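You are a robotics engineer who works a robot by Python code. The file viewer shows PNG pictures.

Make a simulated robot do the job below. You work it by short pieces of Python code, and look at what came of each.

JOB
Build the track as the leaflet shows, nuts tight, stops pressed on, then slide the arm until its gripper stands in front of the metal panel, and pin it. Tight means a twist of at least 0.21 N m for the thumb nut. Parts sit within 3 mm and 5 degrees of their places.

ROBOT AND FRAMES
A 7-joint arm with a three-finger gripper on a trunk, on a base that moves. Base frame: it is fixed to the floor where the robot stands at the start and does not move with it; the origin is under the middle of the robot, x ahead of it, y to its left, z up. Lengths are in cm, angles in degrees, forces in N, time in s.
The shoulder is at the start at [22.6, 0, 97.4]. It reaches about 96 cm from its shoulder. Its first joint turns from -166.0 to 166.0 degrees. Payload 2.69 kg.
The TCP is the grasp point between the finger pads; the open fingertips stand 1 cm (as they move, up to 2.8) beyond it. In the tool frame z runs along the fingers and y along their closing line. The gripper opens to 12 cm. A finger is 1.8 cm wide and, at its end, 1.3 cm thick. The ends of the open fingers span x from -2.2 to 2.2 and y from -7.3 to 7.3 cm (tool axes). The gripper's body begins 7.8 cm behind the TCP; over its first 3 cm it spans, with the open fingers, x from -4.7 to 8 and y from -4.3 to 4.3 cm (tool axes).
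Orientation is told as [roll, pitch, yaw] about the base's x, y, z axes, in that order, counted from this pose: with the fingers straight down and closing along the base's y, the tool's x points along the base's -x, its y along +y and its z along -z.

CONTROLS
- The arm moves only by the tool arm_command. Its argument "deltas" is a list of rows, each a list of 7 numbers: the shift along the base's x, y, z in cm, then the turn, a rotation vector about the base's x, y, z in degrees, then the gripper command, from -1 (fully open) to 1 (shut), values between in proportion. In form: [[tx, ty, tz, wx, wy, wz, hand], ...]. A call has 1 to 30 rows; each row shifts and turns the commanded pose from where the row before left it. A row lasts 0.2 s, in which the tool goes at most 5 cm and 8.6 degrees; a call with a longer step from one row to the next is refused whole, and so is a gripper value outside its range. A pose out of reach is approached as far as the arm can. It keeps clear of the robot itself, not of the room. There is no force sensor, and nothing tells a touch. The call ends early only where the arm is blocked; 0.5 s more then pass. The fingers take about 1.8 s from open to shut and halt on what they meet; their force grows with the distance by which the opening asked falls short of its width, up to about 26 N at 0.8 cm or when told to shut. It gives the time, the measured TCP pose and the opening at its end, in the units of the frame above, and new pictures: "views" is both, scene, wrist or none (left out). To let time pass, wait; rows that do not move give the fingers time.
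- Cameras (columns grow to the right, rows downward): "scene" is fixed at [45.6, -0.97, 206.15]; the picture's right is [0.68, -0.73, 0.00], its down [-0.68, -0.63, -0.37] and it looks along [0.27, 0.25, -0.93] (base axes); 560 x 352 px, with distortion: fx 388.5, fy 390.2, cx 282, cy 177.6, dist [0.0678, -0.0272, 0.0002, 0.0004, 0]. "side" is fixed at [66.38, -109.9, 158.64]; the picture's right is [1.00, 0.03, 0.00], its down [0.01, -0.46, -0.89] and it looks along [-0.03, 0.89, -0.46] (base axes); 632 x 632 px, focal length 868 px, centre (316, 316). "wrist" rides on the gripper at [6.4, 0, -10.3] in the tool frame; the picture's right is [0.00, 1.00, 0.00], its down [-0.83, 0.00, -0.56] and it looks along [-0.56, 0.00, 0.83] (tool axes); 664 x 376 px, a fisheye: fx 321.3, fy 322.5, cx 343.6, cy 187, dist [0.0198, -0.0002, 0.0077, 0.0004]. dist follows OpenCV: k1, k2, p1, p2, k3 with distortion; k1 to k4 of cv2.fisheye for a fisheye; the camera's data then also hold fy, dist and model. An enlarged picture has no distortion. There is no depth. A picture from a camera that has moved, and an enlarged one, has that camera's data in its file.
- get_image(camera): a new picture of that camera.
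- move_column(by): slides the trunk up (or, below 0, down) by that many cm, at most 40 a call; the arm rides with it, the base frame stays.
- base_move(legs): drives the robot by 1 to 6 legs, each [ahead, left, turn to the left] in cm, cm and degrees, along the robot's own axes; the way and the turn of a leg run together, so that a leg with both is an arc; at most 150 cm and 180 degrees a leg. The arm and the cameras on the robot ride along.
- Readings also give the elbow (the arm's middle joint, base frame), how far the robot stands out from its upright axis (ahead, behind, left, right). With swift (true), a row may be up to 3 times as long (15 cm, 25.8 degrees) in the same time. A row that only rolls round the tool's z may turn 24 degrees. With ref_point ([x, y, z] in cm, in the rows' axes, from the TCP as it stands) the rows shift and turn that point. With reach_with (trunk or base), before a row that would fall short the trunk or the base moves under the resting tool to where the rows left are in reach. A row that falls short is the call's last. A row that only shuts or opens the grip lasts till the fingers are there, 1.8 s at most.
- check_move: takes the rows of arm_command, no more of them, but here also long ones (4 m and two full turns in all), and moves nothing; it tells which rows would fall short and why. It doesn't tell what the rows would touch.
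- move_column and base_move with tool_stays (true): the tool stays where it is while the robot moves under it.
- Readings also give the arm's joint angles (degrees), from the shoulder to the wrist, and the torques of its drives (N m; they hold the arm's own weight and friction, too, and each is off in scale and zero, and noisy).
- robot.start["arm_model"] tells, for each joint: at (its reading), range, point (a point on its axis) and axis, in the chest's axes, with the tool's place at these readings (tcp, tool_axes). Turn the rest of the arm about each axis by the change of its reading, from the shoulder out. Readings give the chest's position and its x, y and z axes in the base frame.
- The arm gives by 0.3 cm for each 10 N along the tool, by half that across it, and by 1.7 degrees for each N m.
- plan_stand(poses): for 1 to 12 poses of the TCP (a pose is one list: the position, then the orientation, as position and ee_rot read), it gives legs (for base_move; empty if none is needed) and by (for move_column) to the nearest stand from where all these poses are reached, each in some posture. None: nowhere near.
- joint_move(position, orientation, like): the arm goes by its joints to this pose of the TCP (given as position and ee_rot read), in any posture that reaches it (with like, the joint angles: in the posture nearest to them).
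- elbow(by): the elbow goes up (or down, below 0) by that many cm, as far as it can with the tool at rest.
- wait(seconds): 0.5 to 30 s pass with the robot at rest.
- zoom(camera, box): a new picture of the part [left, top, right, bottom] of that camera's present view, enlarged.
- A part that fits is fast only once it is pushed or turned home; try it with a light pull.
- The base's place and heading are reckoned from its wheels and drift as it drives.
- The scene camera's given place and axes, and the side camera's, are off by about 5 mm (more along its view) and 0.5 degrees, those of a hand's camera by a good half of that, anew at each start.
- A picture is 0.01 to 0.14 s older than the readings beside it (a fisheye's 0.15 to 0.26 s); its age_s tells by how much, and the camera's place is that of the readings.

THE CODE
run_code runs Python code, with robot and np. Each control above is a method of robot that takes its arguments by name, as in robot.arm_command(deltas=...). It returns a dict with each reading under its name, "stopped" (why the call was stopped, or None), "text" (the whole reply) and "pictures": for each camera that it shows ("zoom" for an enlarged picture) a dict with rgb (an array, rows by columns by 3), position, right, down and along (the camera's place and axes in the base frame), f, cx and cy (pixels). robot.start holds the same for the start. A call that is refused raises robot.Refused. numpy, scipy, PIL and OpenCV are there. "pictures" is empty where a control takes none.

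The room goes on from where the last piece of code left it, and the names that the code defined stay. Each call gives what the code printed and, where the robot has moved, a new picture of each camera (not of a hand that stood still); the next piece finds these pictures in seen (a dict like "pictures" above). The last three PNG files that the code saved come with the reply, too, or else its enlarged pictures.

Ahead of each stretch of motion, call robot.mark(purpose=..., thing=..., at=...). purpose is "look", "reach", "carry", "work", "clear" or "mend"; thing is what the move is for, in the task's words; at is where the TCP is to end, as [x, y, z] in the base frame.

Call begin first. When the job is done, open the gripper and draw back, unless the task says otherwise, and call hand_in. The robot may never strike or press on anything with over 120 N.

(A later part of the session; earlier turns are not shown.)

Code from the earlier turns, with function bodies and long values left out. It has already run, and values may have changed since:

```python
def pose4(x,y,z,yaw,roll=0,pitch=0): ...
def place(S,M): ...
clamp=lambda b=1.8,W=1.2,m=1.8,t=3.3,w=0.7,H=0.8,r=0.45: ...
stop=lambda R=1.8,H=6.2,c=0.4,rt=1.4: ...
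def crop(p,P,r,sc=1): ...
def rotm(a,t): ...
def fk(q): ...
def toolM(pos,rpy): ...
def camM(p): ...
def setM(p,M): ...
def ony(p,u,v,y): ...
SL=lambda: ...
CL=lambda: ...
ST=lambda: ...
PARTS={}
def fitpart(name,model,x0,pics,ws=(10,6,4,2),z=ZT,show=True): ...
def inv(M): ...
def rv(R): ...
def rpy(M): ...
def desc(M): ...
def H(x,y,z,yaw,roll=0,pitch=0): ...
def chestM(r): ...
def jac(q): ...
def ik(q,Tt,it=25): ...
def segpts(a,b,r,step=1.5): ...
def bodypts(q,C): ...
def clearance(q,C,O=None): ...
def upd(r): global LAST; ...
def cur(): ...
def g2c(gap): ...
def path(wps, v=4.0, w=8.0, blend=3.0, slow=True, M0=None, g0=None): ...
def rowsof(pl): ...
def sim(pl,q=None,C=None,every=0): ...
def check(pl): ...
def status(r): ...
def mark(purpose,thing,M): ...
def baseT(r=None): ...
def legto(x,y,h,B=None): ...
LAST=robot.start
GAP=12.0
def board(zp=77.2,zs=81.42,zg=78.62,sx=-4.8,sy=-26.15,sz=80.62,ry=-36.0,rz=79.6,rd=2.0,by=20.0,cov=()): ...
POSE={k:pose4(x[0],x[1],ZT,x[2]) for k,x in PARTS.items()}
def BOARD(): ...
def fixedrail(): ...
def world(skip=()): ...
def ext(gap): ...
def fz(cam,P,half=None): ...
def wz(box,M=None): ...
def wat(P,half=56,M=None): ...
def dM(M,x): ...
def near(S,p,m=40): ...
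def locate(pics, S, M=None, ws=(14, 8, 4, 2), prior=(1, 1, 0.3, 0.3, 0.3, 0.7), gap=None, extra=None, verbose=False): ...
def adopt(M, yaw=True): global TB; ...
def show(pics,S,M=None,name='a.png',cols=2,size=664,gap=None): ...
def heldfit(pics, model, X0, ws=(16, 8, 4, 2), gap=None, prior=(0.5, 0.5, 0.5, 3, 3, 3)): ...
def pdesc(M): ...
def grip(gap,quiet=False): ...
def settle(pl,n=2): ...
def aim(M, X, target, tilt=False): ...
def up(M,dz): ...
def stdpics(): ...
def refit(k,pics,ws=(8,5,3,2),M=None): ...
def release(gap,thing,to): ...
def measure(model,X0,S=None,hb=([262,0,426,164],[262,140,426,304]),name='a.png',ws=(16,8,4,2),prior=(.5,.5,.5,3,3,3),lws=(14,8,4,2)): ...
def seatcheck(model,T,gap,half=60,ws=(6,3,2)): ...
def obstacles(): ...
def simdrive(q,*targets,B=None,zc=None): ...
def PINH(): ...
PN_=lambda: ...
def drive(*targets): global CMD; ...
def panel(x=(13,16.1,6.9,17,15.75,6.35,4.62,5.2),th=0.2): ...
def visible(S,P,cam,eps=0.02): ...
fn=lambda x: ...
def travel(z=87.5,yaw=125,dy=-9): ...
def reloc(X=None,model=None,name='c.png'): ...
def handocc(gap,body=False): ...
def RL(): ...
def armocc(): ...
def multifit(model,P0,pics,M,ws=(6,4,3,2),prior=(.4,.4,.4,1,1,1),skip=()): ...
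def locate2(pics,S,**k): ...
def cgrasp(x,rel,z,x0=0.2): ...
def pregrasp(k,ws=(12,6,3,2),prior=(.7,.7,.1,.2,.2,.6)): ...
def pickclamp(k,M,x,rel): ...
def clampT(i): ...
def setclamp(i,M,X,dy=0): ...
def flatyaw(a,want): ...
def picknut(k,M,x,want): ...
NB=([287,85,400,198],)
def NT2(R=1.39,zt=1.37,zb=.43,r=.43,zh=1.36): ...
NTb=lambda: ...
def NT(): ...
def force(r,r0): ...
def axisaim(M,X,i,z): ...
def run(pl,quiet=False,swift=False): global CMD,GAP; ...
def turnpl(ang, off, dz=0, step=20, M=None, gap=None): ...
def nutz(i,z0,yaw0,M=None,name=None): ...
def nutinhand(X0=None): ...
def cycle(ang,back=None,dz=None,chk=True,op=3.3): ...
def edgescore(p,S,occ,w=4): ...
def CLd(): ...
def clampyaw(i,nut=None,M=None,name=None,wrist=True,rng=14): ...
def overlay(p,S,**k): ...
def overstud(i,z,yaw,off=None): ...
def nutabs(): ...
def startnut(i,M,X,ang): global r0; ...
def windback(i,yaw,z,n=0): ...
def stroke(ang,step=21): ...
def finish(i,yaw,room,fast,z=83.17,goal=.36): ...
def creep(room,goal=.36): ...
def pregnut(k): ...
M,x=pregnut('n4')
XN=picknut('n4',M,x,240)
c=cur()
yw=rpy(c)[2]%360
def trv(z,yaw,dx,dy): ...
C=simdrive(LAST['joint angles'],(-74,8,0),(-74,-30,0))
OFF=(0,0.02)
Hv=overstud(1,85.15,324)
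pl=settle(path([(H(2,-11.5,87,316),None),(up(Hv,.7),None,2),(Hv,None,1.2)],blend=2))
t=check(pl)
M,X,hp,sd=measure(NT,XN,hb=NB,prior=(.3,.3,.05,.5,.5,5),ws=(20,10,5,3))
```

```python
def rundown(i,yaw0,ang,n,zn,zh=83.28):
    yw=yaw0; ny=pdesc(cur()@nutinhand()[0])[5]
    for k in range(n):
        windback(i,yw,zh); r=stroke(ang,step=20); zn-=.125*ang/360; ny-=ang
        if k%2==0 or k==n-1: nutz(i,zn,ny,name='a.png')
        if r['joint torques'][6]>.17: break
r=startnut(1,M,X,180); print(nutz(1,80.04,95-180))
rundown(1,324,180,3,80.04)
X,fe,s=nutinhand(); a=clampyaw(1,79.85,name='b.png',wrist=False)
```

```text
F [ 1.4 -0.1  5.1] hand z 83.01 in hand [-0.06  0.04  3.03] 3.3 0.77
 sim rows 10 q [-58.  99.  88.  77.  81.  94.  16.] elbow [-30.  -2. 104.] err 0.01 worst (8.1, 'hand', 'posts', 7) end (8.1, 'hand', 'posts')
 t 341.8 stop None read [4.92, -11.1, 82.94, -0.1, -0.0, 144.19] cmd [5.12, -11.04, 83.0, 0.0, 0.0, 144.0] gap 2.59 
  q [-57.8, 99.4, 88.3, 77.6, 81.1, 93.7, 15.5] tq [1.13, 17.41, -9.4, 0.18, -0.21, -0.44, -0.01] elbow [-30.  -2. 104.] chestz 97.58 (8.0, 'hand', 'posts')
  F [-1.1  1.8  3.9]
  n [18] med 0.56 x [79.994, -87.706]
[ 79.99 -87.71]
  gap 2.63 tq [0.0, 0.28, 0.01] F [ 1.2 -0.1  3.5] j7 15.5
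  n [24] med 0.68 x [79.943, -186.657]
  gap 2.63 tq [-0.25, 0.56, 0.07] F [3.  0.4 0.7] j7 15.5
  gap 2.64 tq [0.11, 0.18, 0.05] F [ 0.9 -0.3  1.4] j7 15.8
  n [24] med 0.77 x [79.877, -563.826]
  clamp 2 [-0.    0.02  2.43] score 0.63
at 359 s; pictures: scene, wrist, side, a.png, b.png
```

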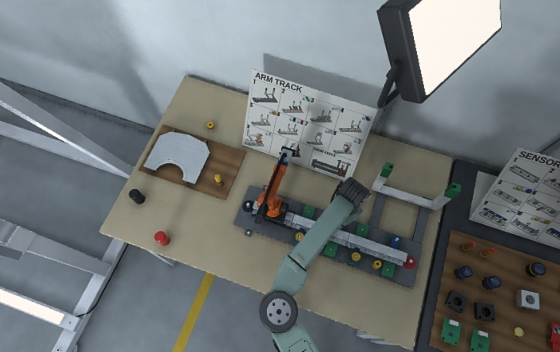

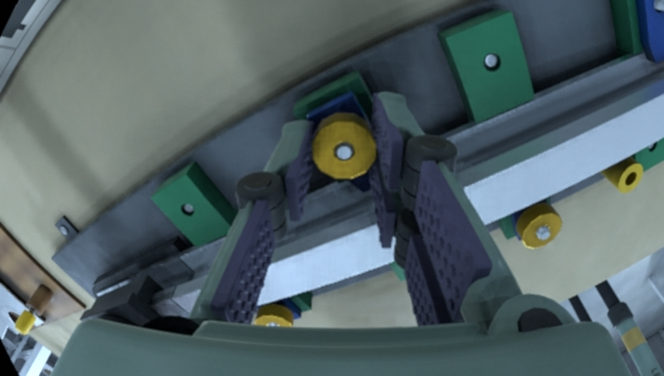

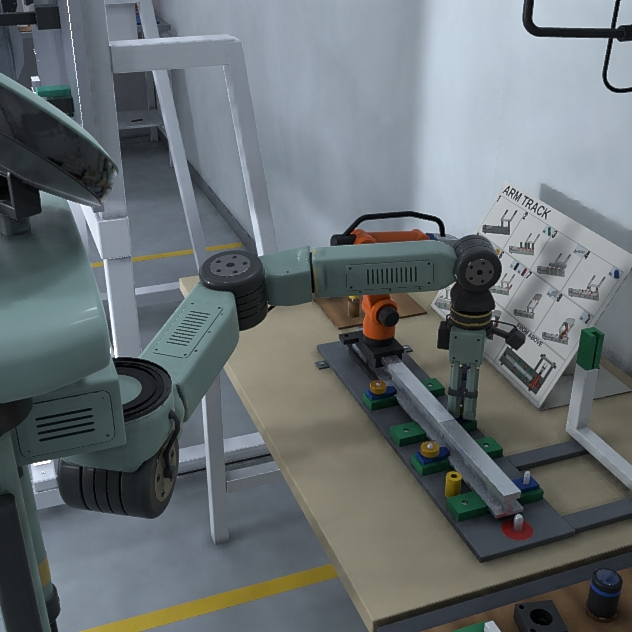

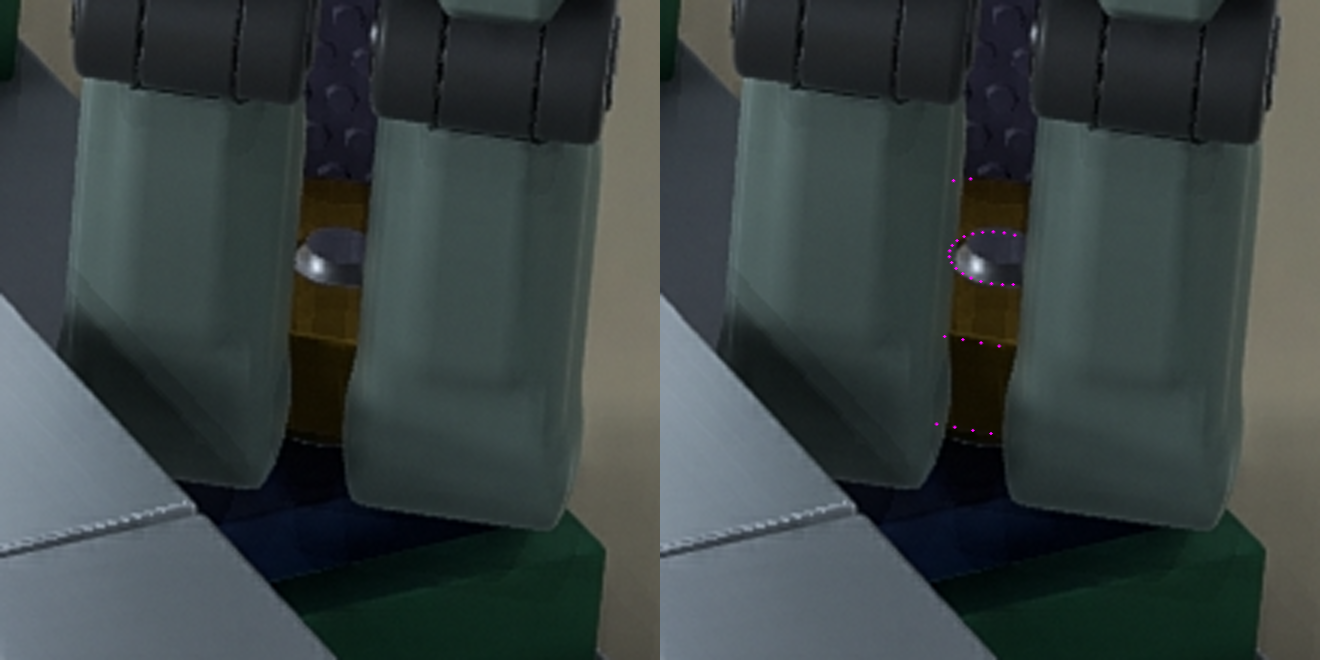

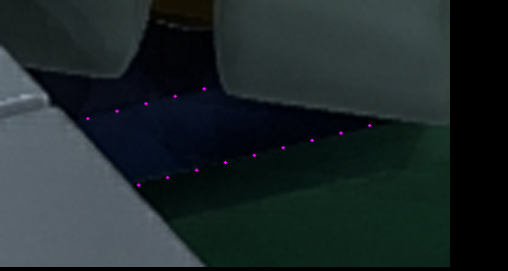

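```python
import inspect
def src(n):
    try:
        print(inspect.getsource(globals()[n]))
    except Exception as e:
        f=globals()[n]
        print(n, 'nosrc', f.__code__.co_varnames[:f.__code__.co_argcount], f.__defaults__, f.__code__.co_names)
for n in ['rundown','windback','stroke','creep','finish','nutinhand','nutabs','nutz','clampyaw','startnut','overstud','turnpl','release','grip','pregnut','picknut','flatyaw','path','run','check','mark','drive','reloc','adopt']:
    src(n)
print(pdesc if False else desc(cur()))
```

```text
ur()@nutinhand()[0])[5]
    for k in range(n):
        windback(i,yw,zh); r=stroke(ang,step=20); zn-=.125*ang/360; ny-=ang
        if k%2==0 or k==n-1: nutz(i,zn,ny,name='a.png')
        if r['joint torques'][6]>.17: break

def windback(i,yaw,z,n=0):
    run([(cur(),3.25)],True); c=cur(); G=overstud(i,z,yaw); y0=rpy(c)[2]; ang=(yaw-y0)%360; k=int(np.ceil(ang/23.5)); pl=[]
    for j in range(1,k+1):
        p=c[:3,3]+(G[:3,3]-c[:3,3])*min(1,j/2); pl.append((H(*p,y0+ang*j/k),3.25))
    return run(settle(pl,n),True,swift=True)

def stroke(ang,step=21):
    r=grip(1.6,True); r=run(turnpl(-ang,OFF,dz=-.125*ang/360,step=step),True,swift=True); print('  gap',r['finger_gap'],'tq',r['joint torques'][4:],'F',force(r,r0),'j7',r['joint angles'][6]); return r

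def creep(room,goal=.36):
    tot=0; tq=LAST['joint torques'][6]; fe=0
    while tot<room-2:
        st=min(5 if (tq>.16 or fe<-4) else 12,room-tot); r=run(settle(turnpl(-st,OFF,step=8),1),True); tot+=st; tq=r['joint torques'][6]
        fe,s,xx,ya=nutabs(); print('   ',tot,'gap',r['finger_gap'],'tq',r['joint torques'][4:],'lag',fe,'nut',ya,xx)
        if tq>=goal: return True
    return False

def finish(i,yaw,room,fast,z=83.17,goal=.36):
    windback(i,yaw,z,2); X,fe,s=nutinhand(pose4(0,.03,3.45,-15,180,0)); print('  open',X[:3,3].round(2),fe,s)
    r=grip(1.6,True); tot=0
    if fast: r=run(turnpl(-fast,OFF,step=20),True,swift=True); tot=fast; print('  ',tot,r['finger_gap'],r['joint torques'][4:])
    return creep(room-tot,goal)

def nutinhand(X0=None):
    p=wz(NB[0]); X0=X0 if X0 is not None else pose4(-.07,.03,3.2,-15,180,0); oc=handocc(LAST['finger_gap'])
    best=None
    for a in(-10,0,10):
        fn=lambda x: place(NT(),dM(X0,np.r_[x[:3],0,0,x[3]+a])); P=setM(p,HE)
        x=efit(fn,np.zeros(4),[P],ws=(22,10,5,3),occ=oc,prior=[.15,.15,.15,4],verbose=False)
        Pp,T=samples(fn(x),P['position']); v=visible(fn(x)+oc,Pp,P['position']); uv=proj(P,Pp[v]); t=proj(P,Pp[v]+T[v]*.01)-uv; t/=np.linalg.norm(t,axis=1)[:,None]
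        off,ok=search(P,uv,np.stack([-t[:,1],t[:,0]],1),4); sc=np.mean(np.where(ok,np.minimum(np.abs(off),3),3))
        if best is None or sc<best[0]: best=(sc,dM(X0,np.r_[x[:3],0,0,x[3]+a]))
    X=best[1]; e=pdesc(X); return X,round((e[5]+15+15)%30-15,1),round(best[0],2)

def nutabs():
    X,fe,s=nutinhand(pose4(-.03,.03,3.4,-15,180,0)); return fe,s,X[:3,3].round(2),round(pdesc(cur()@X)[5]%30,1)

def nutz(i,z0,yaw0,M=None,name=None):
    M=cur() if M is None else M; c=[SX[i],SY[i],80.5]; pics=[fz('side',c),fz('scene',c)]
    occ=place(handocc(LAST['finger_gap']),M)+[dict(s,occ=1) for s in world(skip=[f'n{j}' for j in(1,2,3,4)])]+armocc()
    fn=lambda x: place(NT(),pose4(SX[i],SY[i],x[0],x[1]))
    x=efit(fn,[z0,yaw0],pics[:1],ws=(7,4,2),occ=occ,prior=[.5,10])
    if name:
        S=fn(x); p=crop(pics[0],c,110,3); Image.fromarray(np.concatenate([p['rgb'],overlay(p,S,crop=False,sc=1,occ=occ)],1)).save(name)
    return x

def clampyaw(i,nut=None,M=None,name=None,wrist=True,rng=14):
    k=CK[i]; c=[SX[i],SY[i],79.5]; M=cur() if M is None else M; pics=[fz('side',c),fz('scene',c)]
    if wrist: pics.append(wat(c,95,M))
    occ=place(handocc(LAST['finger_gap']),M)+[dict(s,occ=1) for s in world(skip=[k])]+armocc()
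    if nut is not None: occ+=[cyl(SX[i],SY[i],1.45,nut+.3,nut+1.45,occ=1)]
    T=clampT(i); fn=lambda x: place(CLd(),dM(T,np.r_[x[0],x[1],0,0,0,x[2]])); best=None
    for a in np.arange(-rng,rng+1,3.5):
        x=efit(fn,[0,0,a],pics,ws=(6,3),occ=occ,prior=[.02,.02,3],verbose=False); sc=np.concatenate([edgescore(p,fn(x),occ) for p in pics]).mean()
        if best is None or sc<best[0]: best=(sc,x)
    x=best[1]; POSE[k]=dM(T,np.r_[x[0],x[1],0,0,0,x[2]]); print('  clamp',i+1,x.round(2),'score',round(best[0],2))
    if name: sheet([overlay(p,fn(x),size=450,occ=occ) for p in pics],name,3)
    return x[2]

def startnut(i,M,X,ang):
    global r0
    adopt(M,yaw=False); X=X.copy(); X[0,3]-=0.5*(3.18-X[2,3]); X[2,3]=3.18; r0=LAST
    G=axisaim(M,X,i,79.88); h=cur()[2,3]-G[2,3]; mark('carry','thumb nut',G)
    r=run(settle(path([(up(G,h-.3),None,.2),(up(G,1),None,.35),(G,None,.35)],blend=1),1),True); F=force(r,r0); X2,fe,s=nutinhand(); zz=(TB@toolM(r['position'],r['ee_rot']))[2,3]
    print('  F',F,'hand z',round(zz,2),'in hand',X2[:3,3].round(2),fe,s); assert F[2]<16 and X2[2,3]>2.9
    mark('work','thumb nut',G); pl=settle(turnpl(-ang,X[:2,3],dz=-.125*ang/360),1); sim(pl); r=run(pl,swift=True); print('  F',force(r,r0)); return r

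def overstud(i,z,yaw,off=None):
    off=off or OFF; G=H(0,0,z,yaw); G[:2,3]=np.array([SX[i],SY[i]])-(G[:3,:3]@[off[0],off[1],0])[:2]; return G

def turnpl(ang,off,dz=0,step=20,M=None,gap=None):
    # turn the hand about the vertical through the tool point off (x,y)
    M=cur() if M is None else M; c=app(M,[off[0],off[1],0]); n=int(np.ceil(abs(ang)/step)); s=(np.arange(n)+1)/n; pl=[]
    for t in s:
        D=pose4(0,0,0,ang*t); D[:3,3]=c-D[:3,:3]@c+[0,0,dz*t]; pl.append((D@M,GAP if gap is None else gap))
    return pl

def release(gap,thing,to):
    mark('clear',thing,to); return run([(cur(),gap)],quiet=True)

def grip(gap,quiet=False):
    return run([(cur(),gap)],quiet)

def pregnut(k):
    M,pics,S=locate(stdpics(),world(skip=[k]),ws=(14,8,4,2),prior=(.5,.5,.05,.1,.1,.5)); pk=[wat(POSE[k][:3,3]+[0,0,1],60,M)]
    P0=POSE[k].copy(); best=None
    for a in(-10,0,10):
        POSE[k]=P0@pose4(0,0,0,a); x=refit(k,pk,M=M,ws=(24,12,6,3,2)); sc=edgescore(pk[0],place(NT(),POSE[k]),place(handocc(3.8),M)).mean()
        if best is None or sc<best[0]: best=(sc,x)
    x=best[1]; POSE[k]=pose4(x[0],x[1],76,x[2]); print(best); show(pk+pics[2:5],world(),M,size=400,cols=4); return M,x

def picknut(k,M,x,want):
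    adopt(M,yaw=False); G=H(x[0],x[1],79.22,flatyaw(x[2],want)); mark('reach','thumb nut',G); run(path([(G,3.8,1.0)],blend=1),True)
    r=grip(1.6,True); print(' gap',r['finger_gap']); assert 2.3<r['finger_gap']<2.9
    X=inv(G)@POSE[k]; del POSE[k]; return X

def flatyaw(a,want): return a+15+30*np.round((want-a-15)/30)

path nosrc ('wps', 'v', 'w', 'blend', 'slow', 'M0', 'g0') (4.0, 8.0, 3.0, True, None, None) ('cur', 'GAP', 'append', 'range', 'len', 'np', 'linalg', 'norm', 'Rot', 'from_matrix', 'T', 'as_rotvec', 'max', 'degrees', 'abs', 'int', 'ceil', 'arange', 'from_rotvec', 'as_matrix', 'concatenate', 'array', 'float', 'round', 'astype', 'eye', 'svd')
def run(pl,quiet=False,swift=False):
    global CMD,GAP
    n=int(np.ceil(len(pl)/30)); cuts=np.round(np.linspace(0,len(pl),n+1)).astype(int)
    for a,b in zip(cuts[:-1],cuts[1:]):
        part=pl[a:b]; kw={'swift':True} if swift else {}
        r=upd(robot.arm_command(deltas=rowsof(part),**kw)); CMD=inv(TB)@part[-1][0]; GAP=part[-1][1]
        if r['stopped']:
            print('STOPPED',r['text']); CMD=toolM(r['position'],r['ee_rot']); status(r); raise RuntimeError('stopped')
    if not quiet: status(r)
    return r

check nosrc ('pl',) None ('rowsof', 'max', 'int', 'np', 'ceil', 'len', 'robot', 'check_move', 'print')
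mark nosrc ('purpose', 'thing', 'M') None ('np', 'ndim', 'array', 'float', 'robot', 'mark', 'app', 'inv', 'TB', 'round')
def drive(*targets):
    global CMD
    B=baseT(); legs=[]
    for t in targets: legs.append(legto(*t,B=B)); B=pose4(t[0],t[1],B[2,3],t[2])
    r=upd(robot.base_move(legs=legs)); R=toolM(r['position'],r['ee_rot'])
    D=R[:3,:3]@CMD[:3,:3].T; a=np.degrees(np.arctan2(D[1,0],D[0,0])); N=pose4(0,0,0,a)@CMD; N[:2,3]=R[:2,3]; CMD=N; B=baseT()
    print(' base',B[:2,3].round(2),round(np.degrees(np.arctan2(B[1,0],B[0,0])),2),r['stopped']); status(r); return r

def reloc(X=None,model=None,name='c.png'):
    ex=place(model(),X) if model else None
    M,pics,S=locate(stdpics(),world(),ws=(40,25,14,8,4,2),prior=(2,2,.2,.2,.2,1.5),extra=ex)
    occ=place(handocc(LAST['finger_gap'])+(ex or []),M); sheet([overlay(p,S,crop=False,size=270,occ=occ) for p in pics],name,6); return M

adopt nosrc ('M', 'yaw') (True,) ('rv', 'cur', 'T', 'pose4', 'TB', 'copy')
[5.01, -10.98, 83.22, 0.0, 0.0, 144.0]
at 359 s; pictures: none, as the robot has not moved
```

```python
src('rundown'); print(OFF, GAP, LAST['joint torques'], LAST['joint angles'], LAST['finger_gap'])
print(nutabs())
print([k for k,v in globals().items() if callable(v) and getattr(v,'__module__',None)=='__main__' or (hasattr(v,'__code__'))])
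```

```text
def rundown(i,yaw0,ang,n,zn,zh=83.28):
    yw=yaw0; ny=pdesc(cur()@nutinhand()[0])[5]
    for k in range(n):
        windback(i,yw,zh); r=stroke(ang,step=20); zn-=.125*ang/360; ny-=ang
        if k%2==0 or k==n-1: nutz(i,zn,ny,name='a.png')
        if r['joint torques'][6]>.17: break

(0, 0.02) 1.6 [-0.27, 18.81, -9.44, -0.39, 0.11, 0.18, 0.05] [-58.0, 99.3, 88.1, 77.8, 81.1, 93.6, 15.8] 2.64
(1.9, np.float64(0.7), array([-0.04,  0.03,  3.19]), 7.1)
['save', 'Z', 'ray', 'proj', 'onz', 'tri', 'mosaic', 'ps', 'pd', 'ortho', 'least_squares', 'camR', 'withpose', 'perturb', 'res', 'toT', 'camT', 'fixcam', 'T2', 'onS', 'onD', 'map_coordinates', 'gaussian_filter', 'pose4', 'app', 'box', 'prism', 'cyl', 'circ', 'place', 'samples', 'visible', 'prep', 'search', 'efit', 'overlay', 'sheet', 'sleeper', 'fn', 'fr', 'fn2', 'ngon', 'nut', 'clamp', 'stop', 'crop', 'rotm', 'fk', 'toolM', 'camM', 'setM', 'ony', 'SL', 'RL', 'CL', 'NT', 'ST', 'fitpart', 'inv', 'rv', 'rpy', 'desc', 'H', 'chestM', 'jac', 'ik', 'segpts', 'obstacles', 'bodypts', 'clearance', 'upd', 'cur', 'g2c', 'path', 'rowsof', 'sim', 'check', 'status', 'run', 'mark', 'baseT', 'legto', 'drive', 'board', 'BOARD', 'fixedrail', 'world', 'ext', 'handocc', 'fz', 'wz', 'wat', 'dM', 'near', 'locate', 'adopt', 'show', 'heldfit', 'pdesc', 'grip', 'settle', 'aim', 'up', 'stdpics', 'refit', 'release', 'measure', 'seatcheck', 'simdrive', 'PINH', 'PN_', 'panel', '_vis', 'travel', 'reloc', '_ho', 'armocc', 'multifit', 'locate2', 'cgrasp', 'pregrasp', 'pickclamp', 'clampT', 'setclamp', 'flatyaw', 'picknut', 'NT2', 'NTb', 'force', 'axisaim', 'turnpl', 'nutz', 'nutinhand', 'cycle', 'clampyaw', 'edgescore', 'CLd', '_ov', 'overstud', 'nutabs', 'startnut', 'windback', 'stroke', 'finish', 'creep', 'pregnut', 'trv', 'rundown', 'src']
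at 359 s; pictures: 875_zoom.png
```

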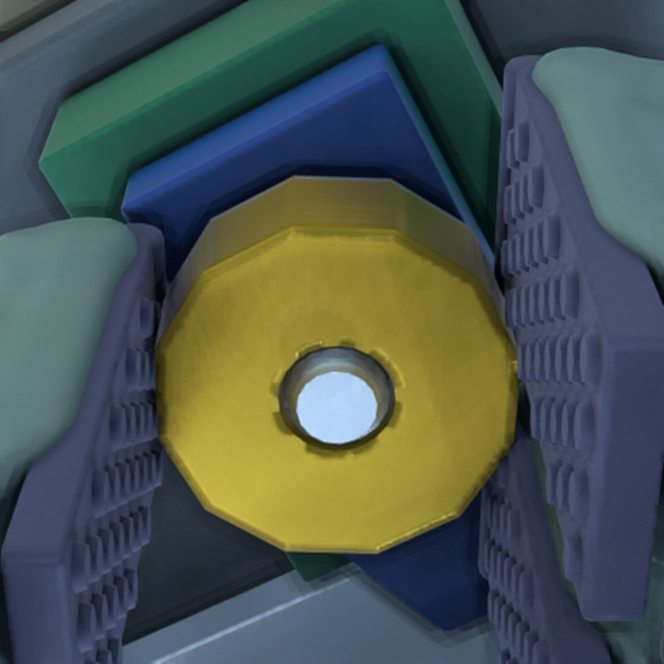

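```python
mark('work','thumb nut',overstud(1,83.2,144))
rundown(1,324,180,3,79.86)
print(nutabs()); print(clampyaw(1,79.68,name='b.png'))
```

```text
gap 2.61 tq [-0.49, 0.73, 0.08] F [3.9 1.  0.9] j7 15.9
  n [21] med 0.73 x [79.823, -211.885]
  gap 2.6 tq [-0.12, 0.69, 0.08] F [ 3.4 -0.3  0.8] j7 15.7
  gap 2.61 tq [0.16, 0.09, 0.08] F [ 0.3 -0.4  1.5] j7 15.8
  n [18] med 0.61 x [79.655, -570.49]
(0.1, np.float64(0.96), array([-0.04,  0.02,  3.25]), 8.9)
  clamp 2 [0.01 0.02 0.27] score 1.23
0.26676048786231094
at 376 s; pictures: scene, wrist, side, a.png, b.png
```

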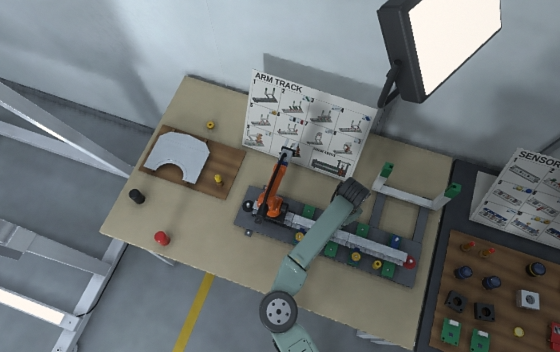

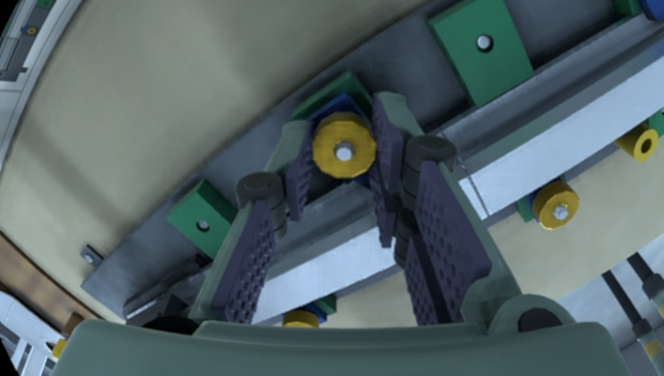

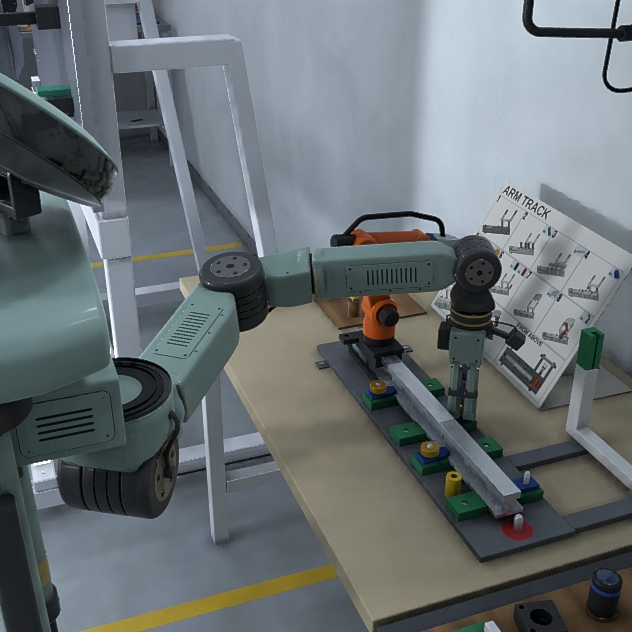

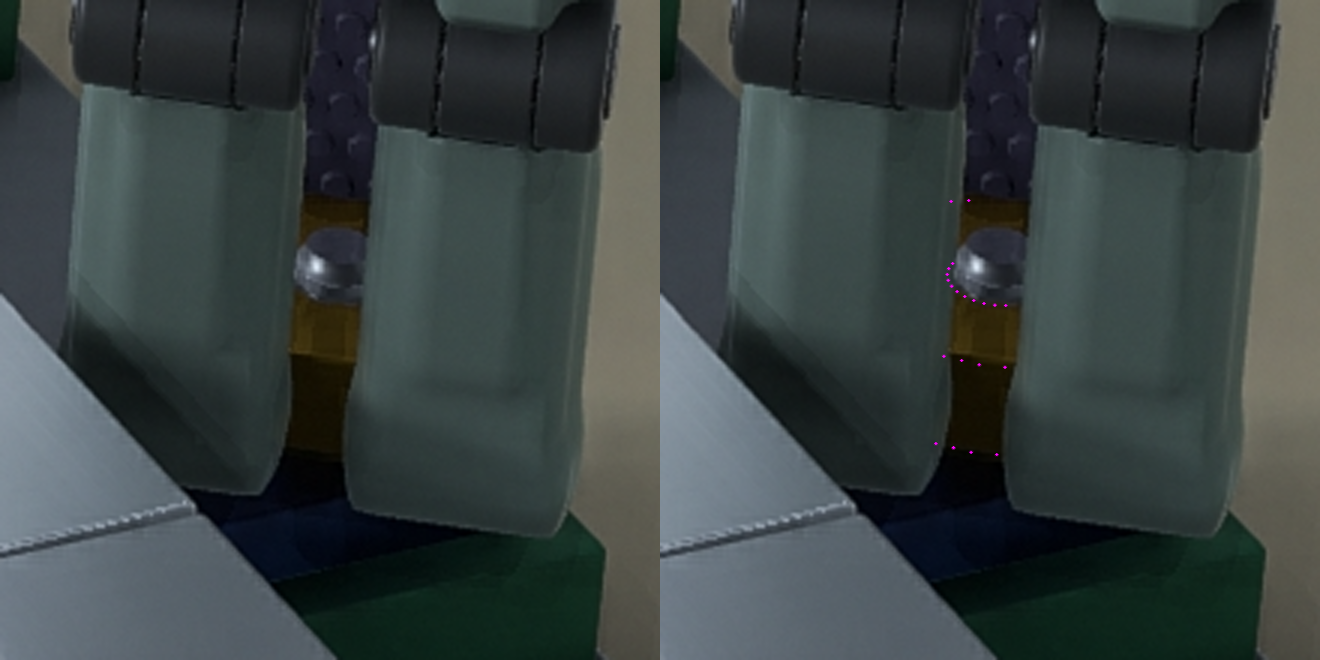

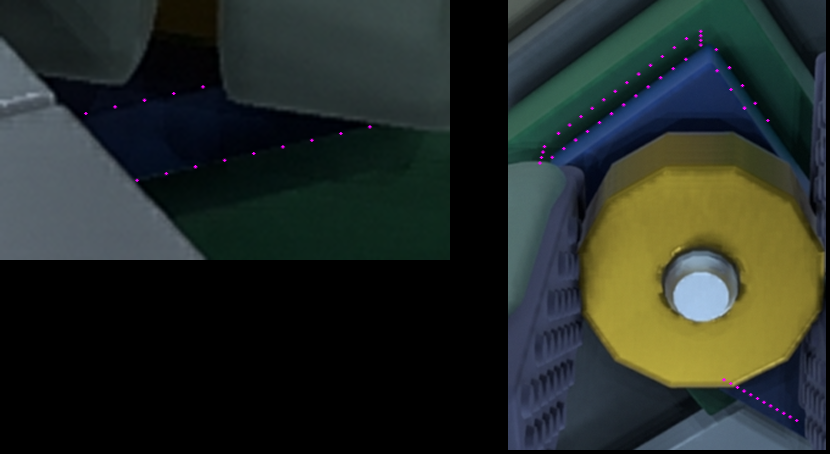

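```python
OFF=(-0.12,0.02)
mark('work','thumb nut',overstud(1,83.12,144))
ok=finish(1,324,180,120,z=83.12); print(ok, desc(cur()))
```

```text
open [-0.07 -0.04  3.11] 13.8 1.81
   120 2.63 [0.18, 0.14, 0.04]
    12 gap 2.63 tq [0.21, 0.13, 0.01] lag -0.5 nut 27.5 [-0.15  0.02  3.23]
    24 gap 2.63 tq [0.08, 0.08, 0.07] lag -0.4 nut 15.4 [-0.15  0.02  3.22]
    36 gap 2.63 tq [0.13, -0.02, 0.07] lag -0.2 nut 3.1 [-0.12  0.02  3.19]
    48 gap 2.63 tq [-0.51, 0.55, 0.05] lag -0.4 nut 21.4 [-0.13  0.02  3.2 ]
    60 gap 2.63 tq [-0.13, 0.66, 0.1] lag -0.1 nut 9.1 [-0.13  0.02  3.2 ]
False [5.11, -11.05, 83.12, 0.0, 0.0, 144.0]
at 385 s; pictures: scene, wrist, side, 908_zoom.png, 910_zoom.png, 912_zoom.png
```

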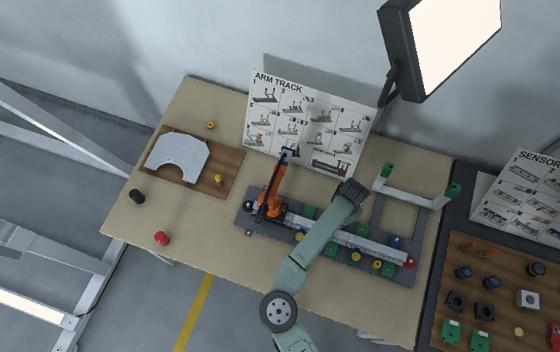

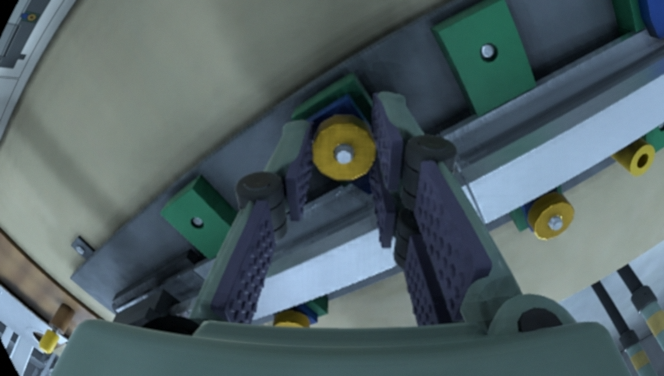

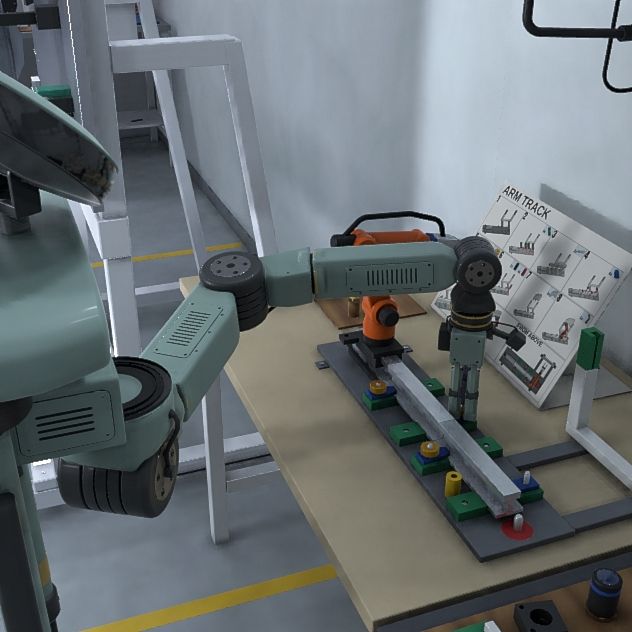

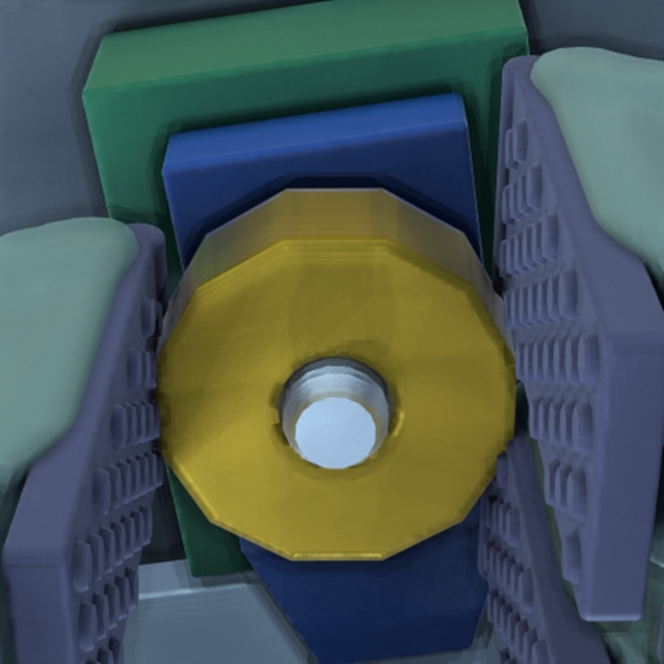

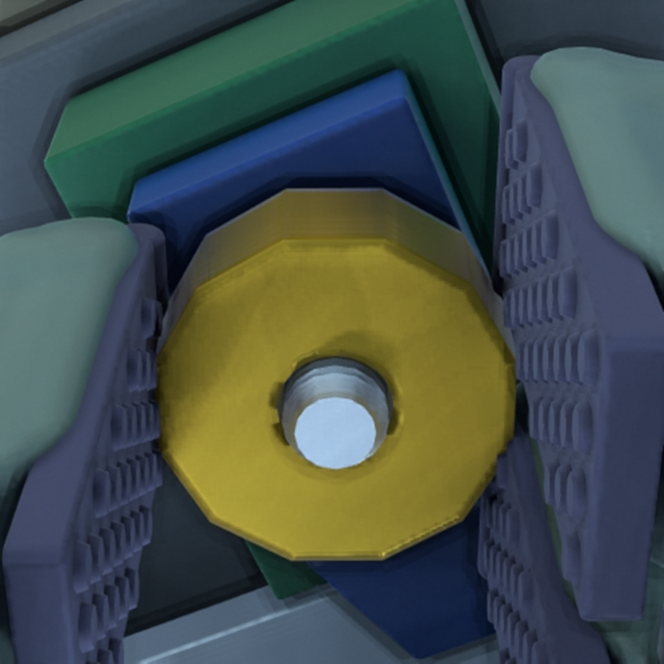

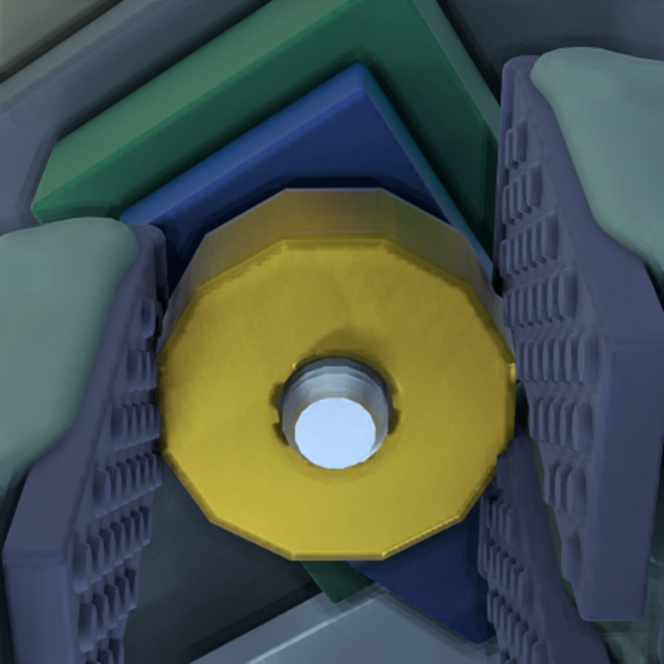

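```python
mark('work','thumb nut',overstud(1,83.12,144))
windback(1,264,83.12,2); r=grip(1.6,True); print(r['finger_gap'],r['joint torques'][4:],nutabs())
ok=creep(120); print(ok, desc(cur()))
```

```text
2.71 [-0.03, 0.19, 0.01] (-0.5, np.float64(0.96), array([-0.12, -0.02,  3.23]), 9.5)
    12 gap 2.71 tq [0.09, -0.2, 0.18] lag -0.4 nut 27.4 [-0.12 -0.02  3.23]
    17 gap 2.71 tq [0.18, -0.15, 0.23] lag -0.4 nut 22.4 [-0.12 -0.02  3.22]
    22 gap 2.71 tq [0.08, 0.18, 0.37] lag -0.3 nut 17.3 [-0.11 -0.02  3.22]
True [5.04, -10.88, 83.12, 0.0, 0.0, -118.0]
at 390 s; pictures: scene, wrist, side, 919_zoom.png, 921_zoom.png, 923_zoom.png
```

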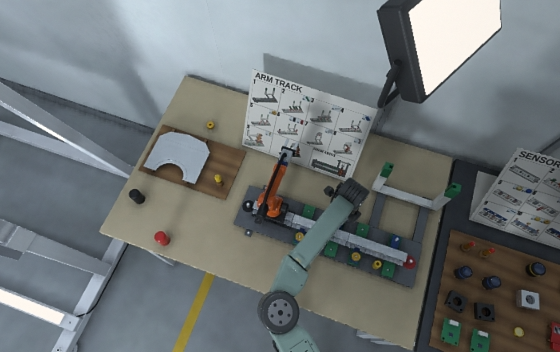

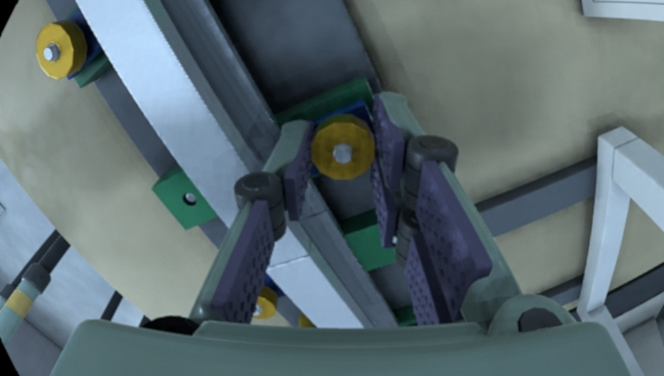

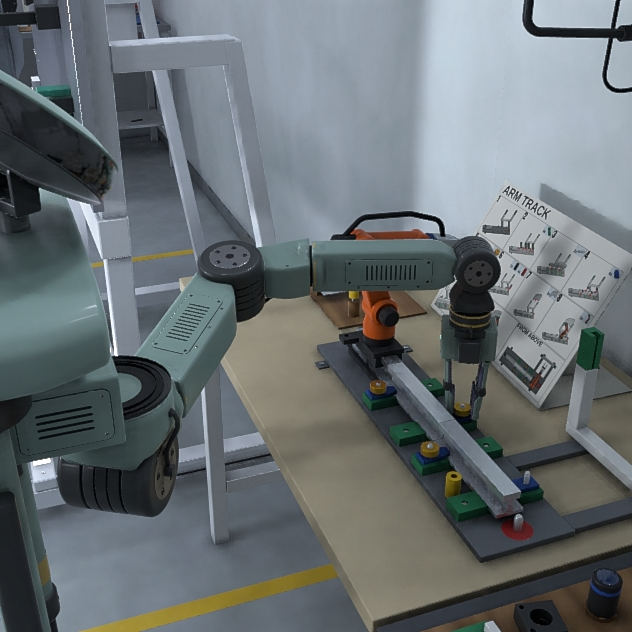

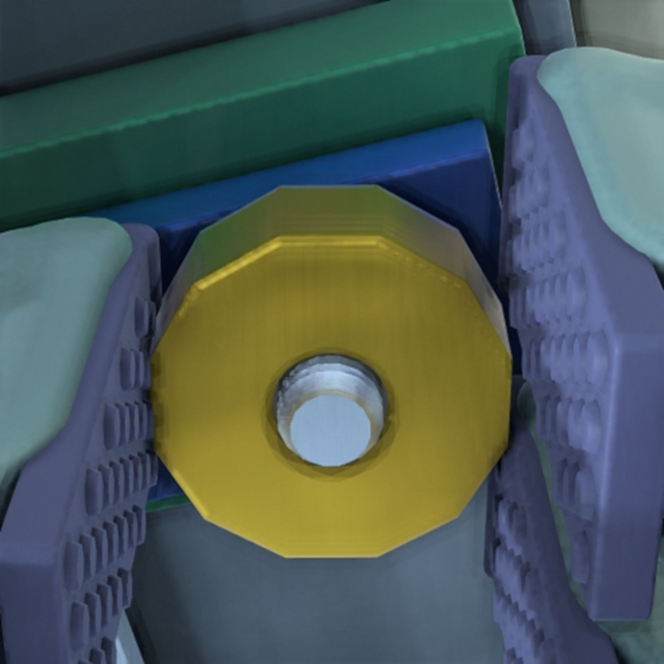

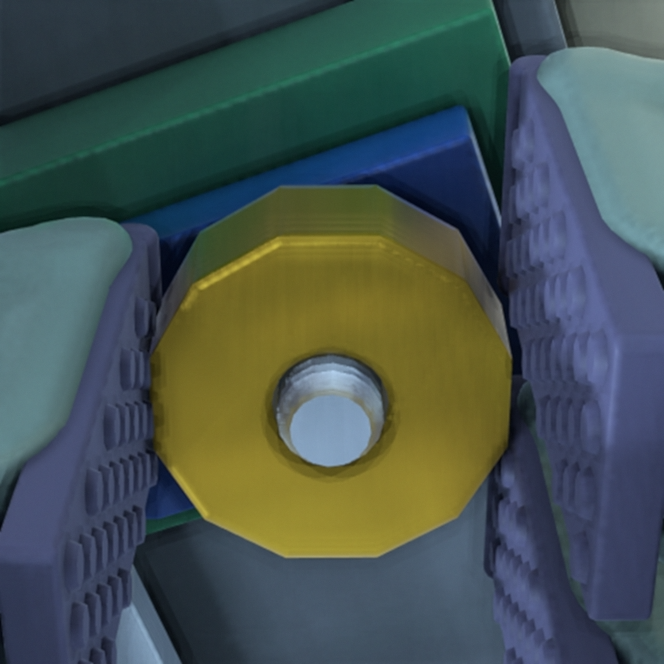

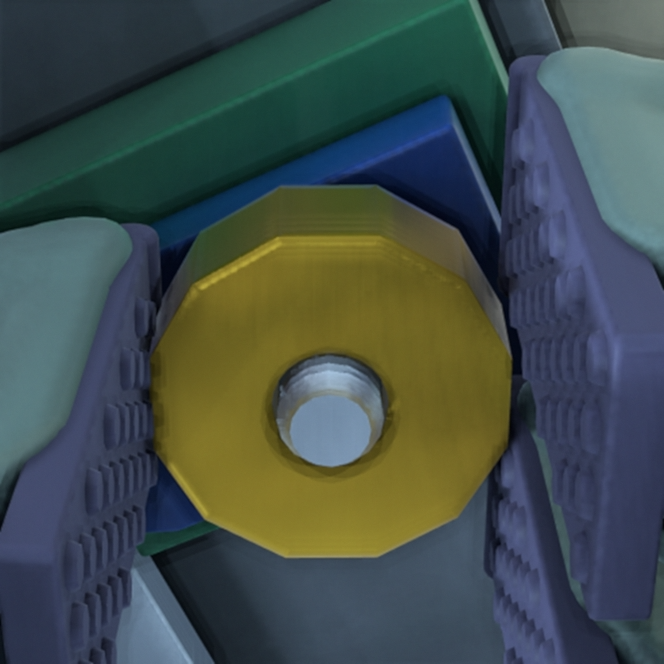

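```python
r=run(settle(turnpl(-2.5,OFF,step=8),1),True); print(r['joint torques'][4:],r['finger_gap'])
OFF=(0,0.02); POSE['n4']=pose4(5,-11,79.6,15)
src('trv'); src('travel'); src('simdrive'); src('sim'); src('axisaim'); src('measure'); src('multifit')
print(desc(cur()), baseT()[:2,3], LAST['joint angles'])
```

```text
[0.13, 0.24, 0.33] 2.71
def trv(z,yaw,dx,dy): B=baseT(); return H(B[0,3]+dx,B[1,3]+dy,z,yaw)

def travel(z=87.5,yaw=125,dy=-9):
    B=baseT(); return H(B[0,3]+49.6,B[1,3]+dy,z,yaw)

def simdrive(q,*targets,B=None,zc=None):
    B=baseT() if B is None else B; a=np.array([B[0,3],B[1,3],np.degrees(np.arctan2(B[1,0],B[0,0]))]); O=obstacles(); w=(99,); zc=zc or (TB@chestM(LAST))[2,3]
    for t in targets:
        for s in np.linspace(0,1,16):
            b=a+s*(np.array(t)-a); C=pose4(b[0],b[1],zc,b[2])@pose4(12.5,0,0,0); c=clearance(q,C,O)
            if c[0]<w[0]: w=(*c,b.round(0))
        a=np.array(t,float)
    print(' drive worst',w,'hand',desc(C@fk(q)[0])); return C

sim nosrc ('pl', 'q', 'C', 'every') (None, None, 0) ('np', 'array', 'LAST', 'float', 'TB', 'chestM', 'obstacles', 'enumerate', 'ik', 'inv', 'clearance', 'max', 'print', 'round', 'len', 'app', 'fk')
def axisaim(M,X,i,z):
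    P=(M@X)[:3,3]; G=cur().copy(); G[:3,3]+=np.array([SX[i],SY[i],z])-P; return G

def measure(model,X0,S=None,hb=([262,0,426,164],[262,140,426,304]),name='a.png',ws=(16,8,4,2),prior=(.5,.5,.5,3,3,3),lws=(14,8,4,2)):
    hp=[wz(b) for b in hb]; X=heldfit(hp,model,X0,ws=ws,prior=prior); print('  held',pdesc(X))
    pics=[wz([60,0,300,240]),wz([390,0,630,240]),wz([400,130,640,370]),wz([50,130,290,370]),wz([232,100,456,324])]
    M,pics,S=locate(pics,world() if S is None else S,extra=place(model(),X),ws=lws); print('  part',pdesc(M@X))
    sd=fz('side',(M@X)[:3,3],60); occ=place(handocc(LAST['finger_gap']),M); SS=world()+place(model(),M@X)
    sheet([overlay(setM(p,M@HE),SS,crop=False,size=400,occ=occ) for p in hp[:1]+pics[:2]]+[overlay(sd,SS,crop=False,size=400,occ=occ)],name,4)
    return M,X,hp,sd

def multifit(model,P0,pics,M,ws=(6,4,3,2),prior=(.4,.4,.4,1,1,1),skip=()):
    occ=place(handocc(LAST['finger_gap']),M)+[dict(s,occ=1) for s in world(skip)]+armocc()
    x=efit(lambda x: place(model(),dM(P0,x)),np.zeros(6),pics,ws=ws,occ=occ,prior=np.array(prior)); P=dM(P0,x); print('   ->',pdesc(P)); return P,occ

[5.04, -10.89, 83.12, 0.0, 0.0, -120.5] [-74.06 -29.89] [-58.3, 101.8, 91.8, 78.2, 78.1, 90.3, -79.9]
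at 391 s; pictures: scene, wrist, side
```

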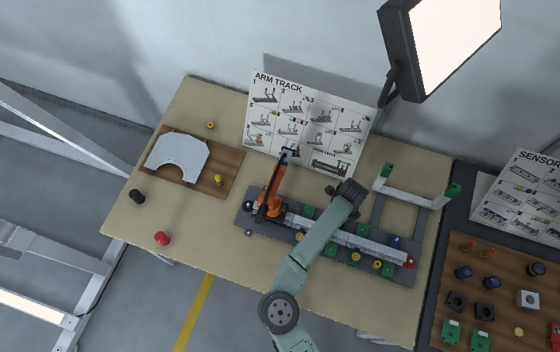

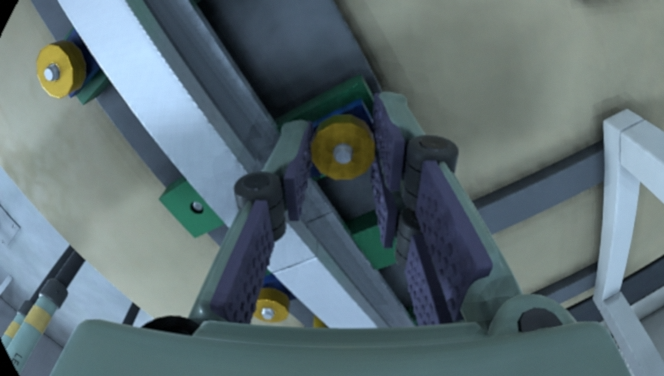

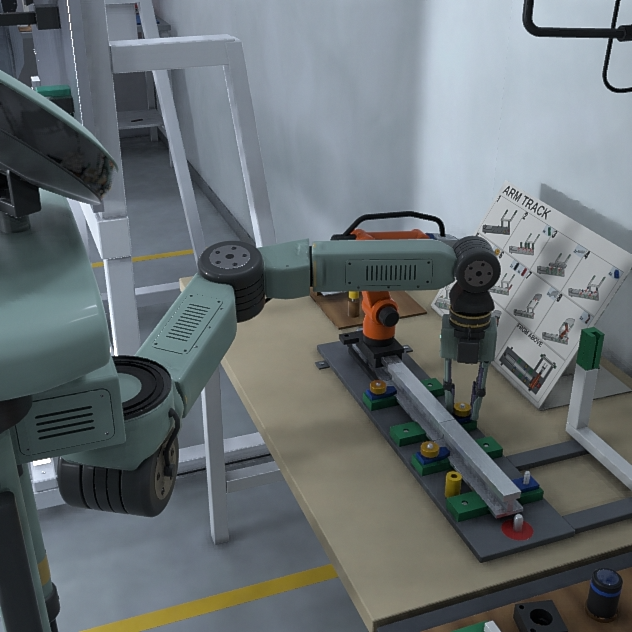

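```python
for k in range(4):
    g=robot.get_image(camera='wrist'); print(g.get('joint torques'), list(g.keys()) if k==0 else '')
print(nutabs())
```

```text
None ['stopped', 'text', 'taken', 'pictures']
None 
None 
None 
(-1.1, np.float64(1.02), array([-0.13, -0.02,  3.22]), 15.6)
at 391 s; pictures: 931_zoom.png
```

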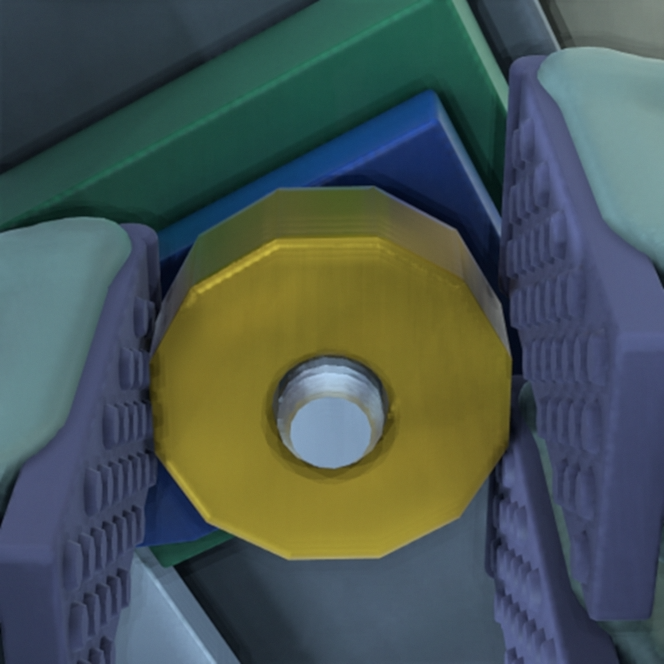

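```python
r=run(settle(turnpl(-4,(-.12,.02),step=8),1),True); print(r['joint torques'][4:],r['finger_gap'],nutabs())
# plan the way to the last nut
pl=path([(up(cur(),4),3.4),(H(-3,-18,91,235),3.8),(trv(92,232,51,4),3.8)],g0=3.4); res=sim(pl); print(res if not isinstance(res,tuple) else [np.shape(x) for x in res])
```

```text
[0.17, -0.11, -0.04] 2.68 (-5.8, np.float64(1.04), array([-0.09,  0.01,  3.21]), 16.3)
 sim rows 11 q [ -85.  112.   64.  135.   56.   91. -108.] elbow [-46.   2. 113.] err 0.0 worst (10.2, 'fore', 'model', 0) end (27.9, 'fore', 'model')
[ -85.08  111.9    63.66  135.21   56.28   91.45 -108.07]
at 391 s; pictures: scene, wrist, side, 933_zoom.png
```

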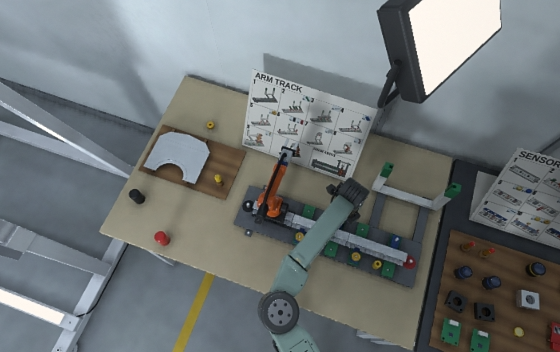

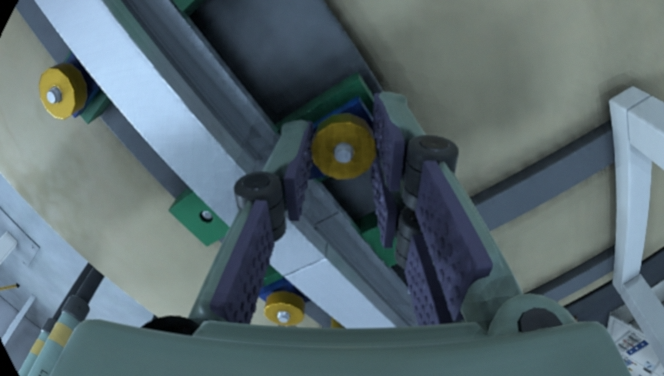

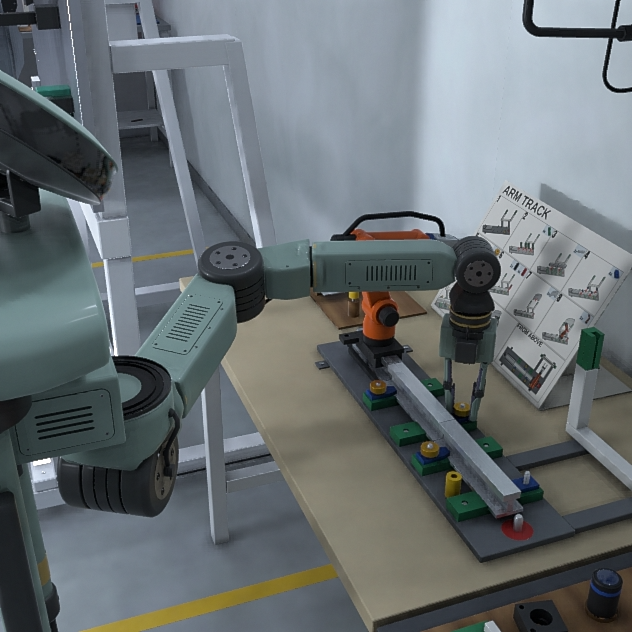

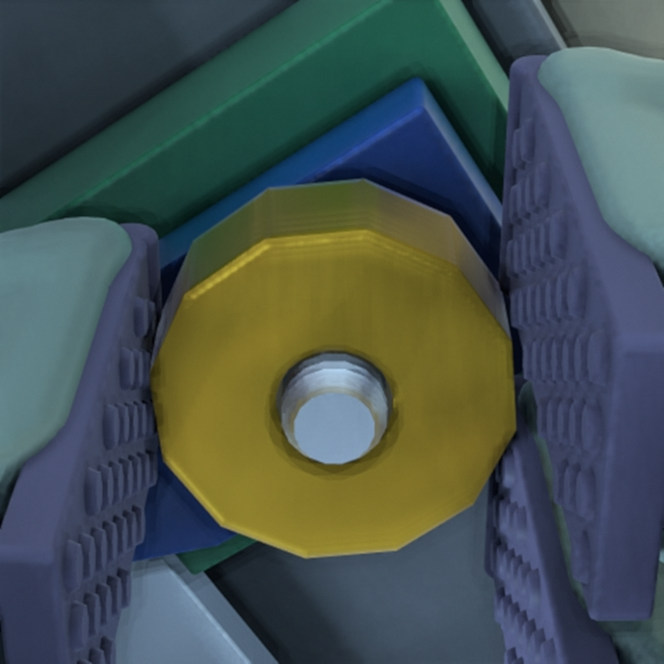

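```python
pl=path([(up(cur(),4),3.4),(H(-3,-18,91,232),3.8),(trv(92,232,51,4),3.8)],g0=3.4); q=sim(pl)
C=simdrive(q,(-73.6,7,0),(-61,21,0))
release(3.4,'thumb nut',pl[-1][0]); run(pl)
print(clampyaw(1,79.6,name='b.png',wrist=False))
```

```text
sim rows 11 q [ -85.  112.   64.  135.   56.   91. -108.] elbow [-46.   2. 113.] err 0.0 worst (10.2, 'fore', 'model', 0) end (28.0, 'fore', 'model')
 drive worst (4.8, 'hand', 'model', array([-65.,  16.,   0.])) hand [-9.89, 25.37, 92.0, 0.0, -0.0, -127.69]
 t 394.3 stop None read [-23.13, -25.86, 91.69, 0.1, 0.3, -127.91] cmd [-23.06, -25.89, 92.0, 0.0, 0.0, -128.0] gap 3.67 
  q [-84.7, 111.4, 63.5, 135.8, 56.8, 91.4, -108.8] tq [0.78, 9.23, -6.62, -4.1, -0.03, 0.06, 0.07] elbow [-45.   3. 112.] chestz 97.59 (27.7, 'fore', 'model')
  clamp 2 [-0.04 -0.01  2.12] score 0.82
2.1171398370805385
at 394 s; pictures: scene, wrist, side, b.png
```

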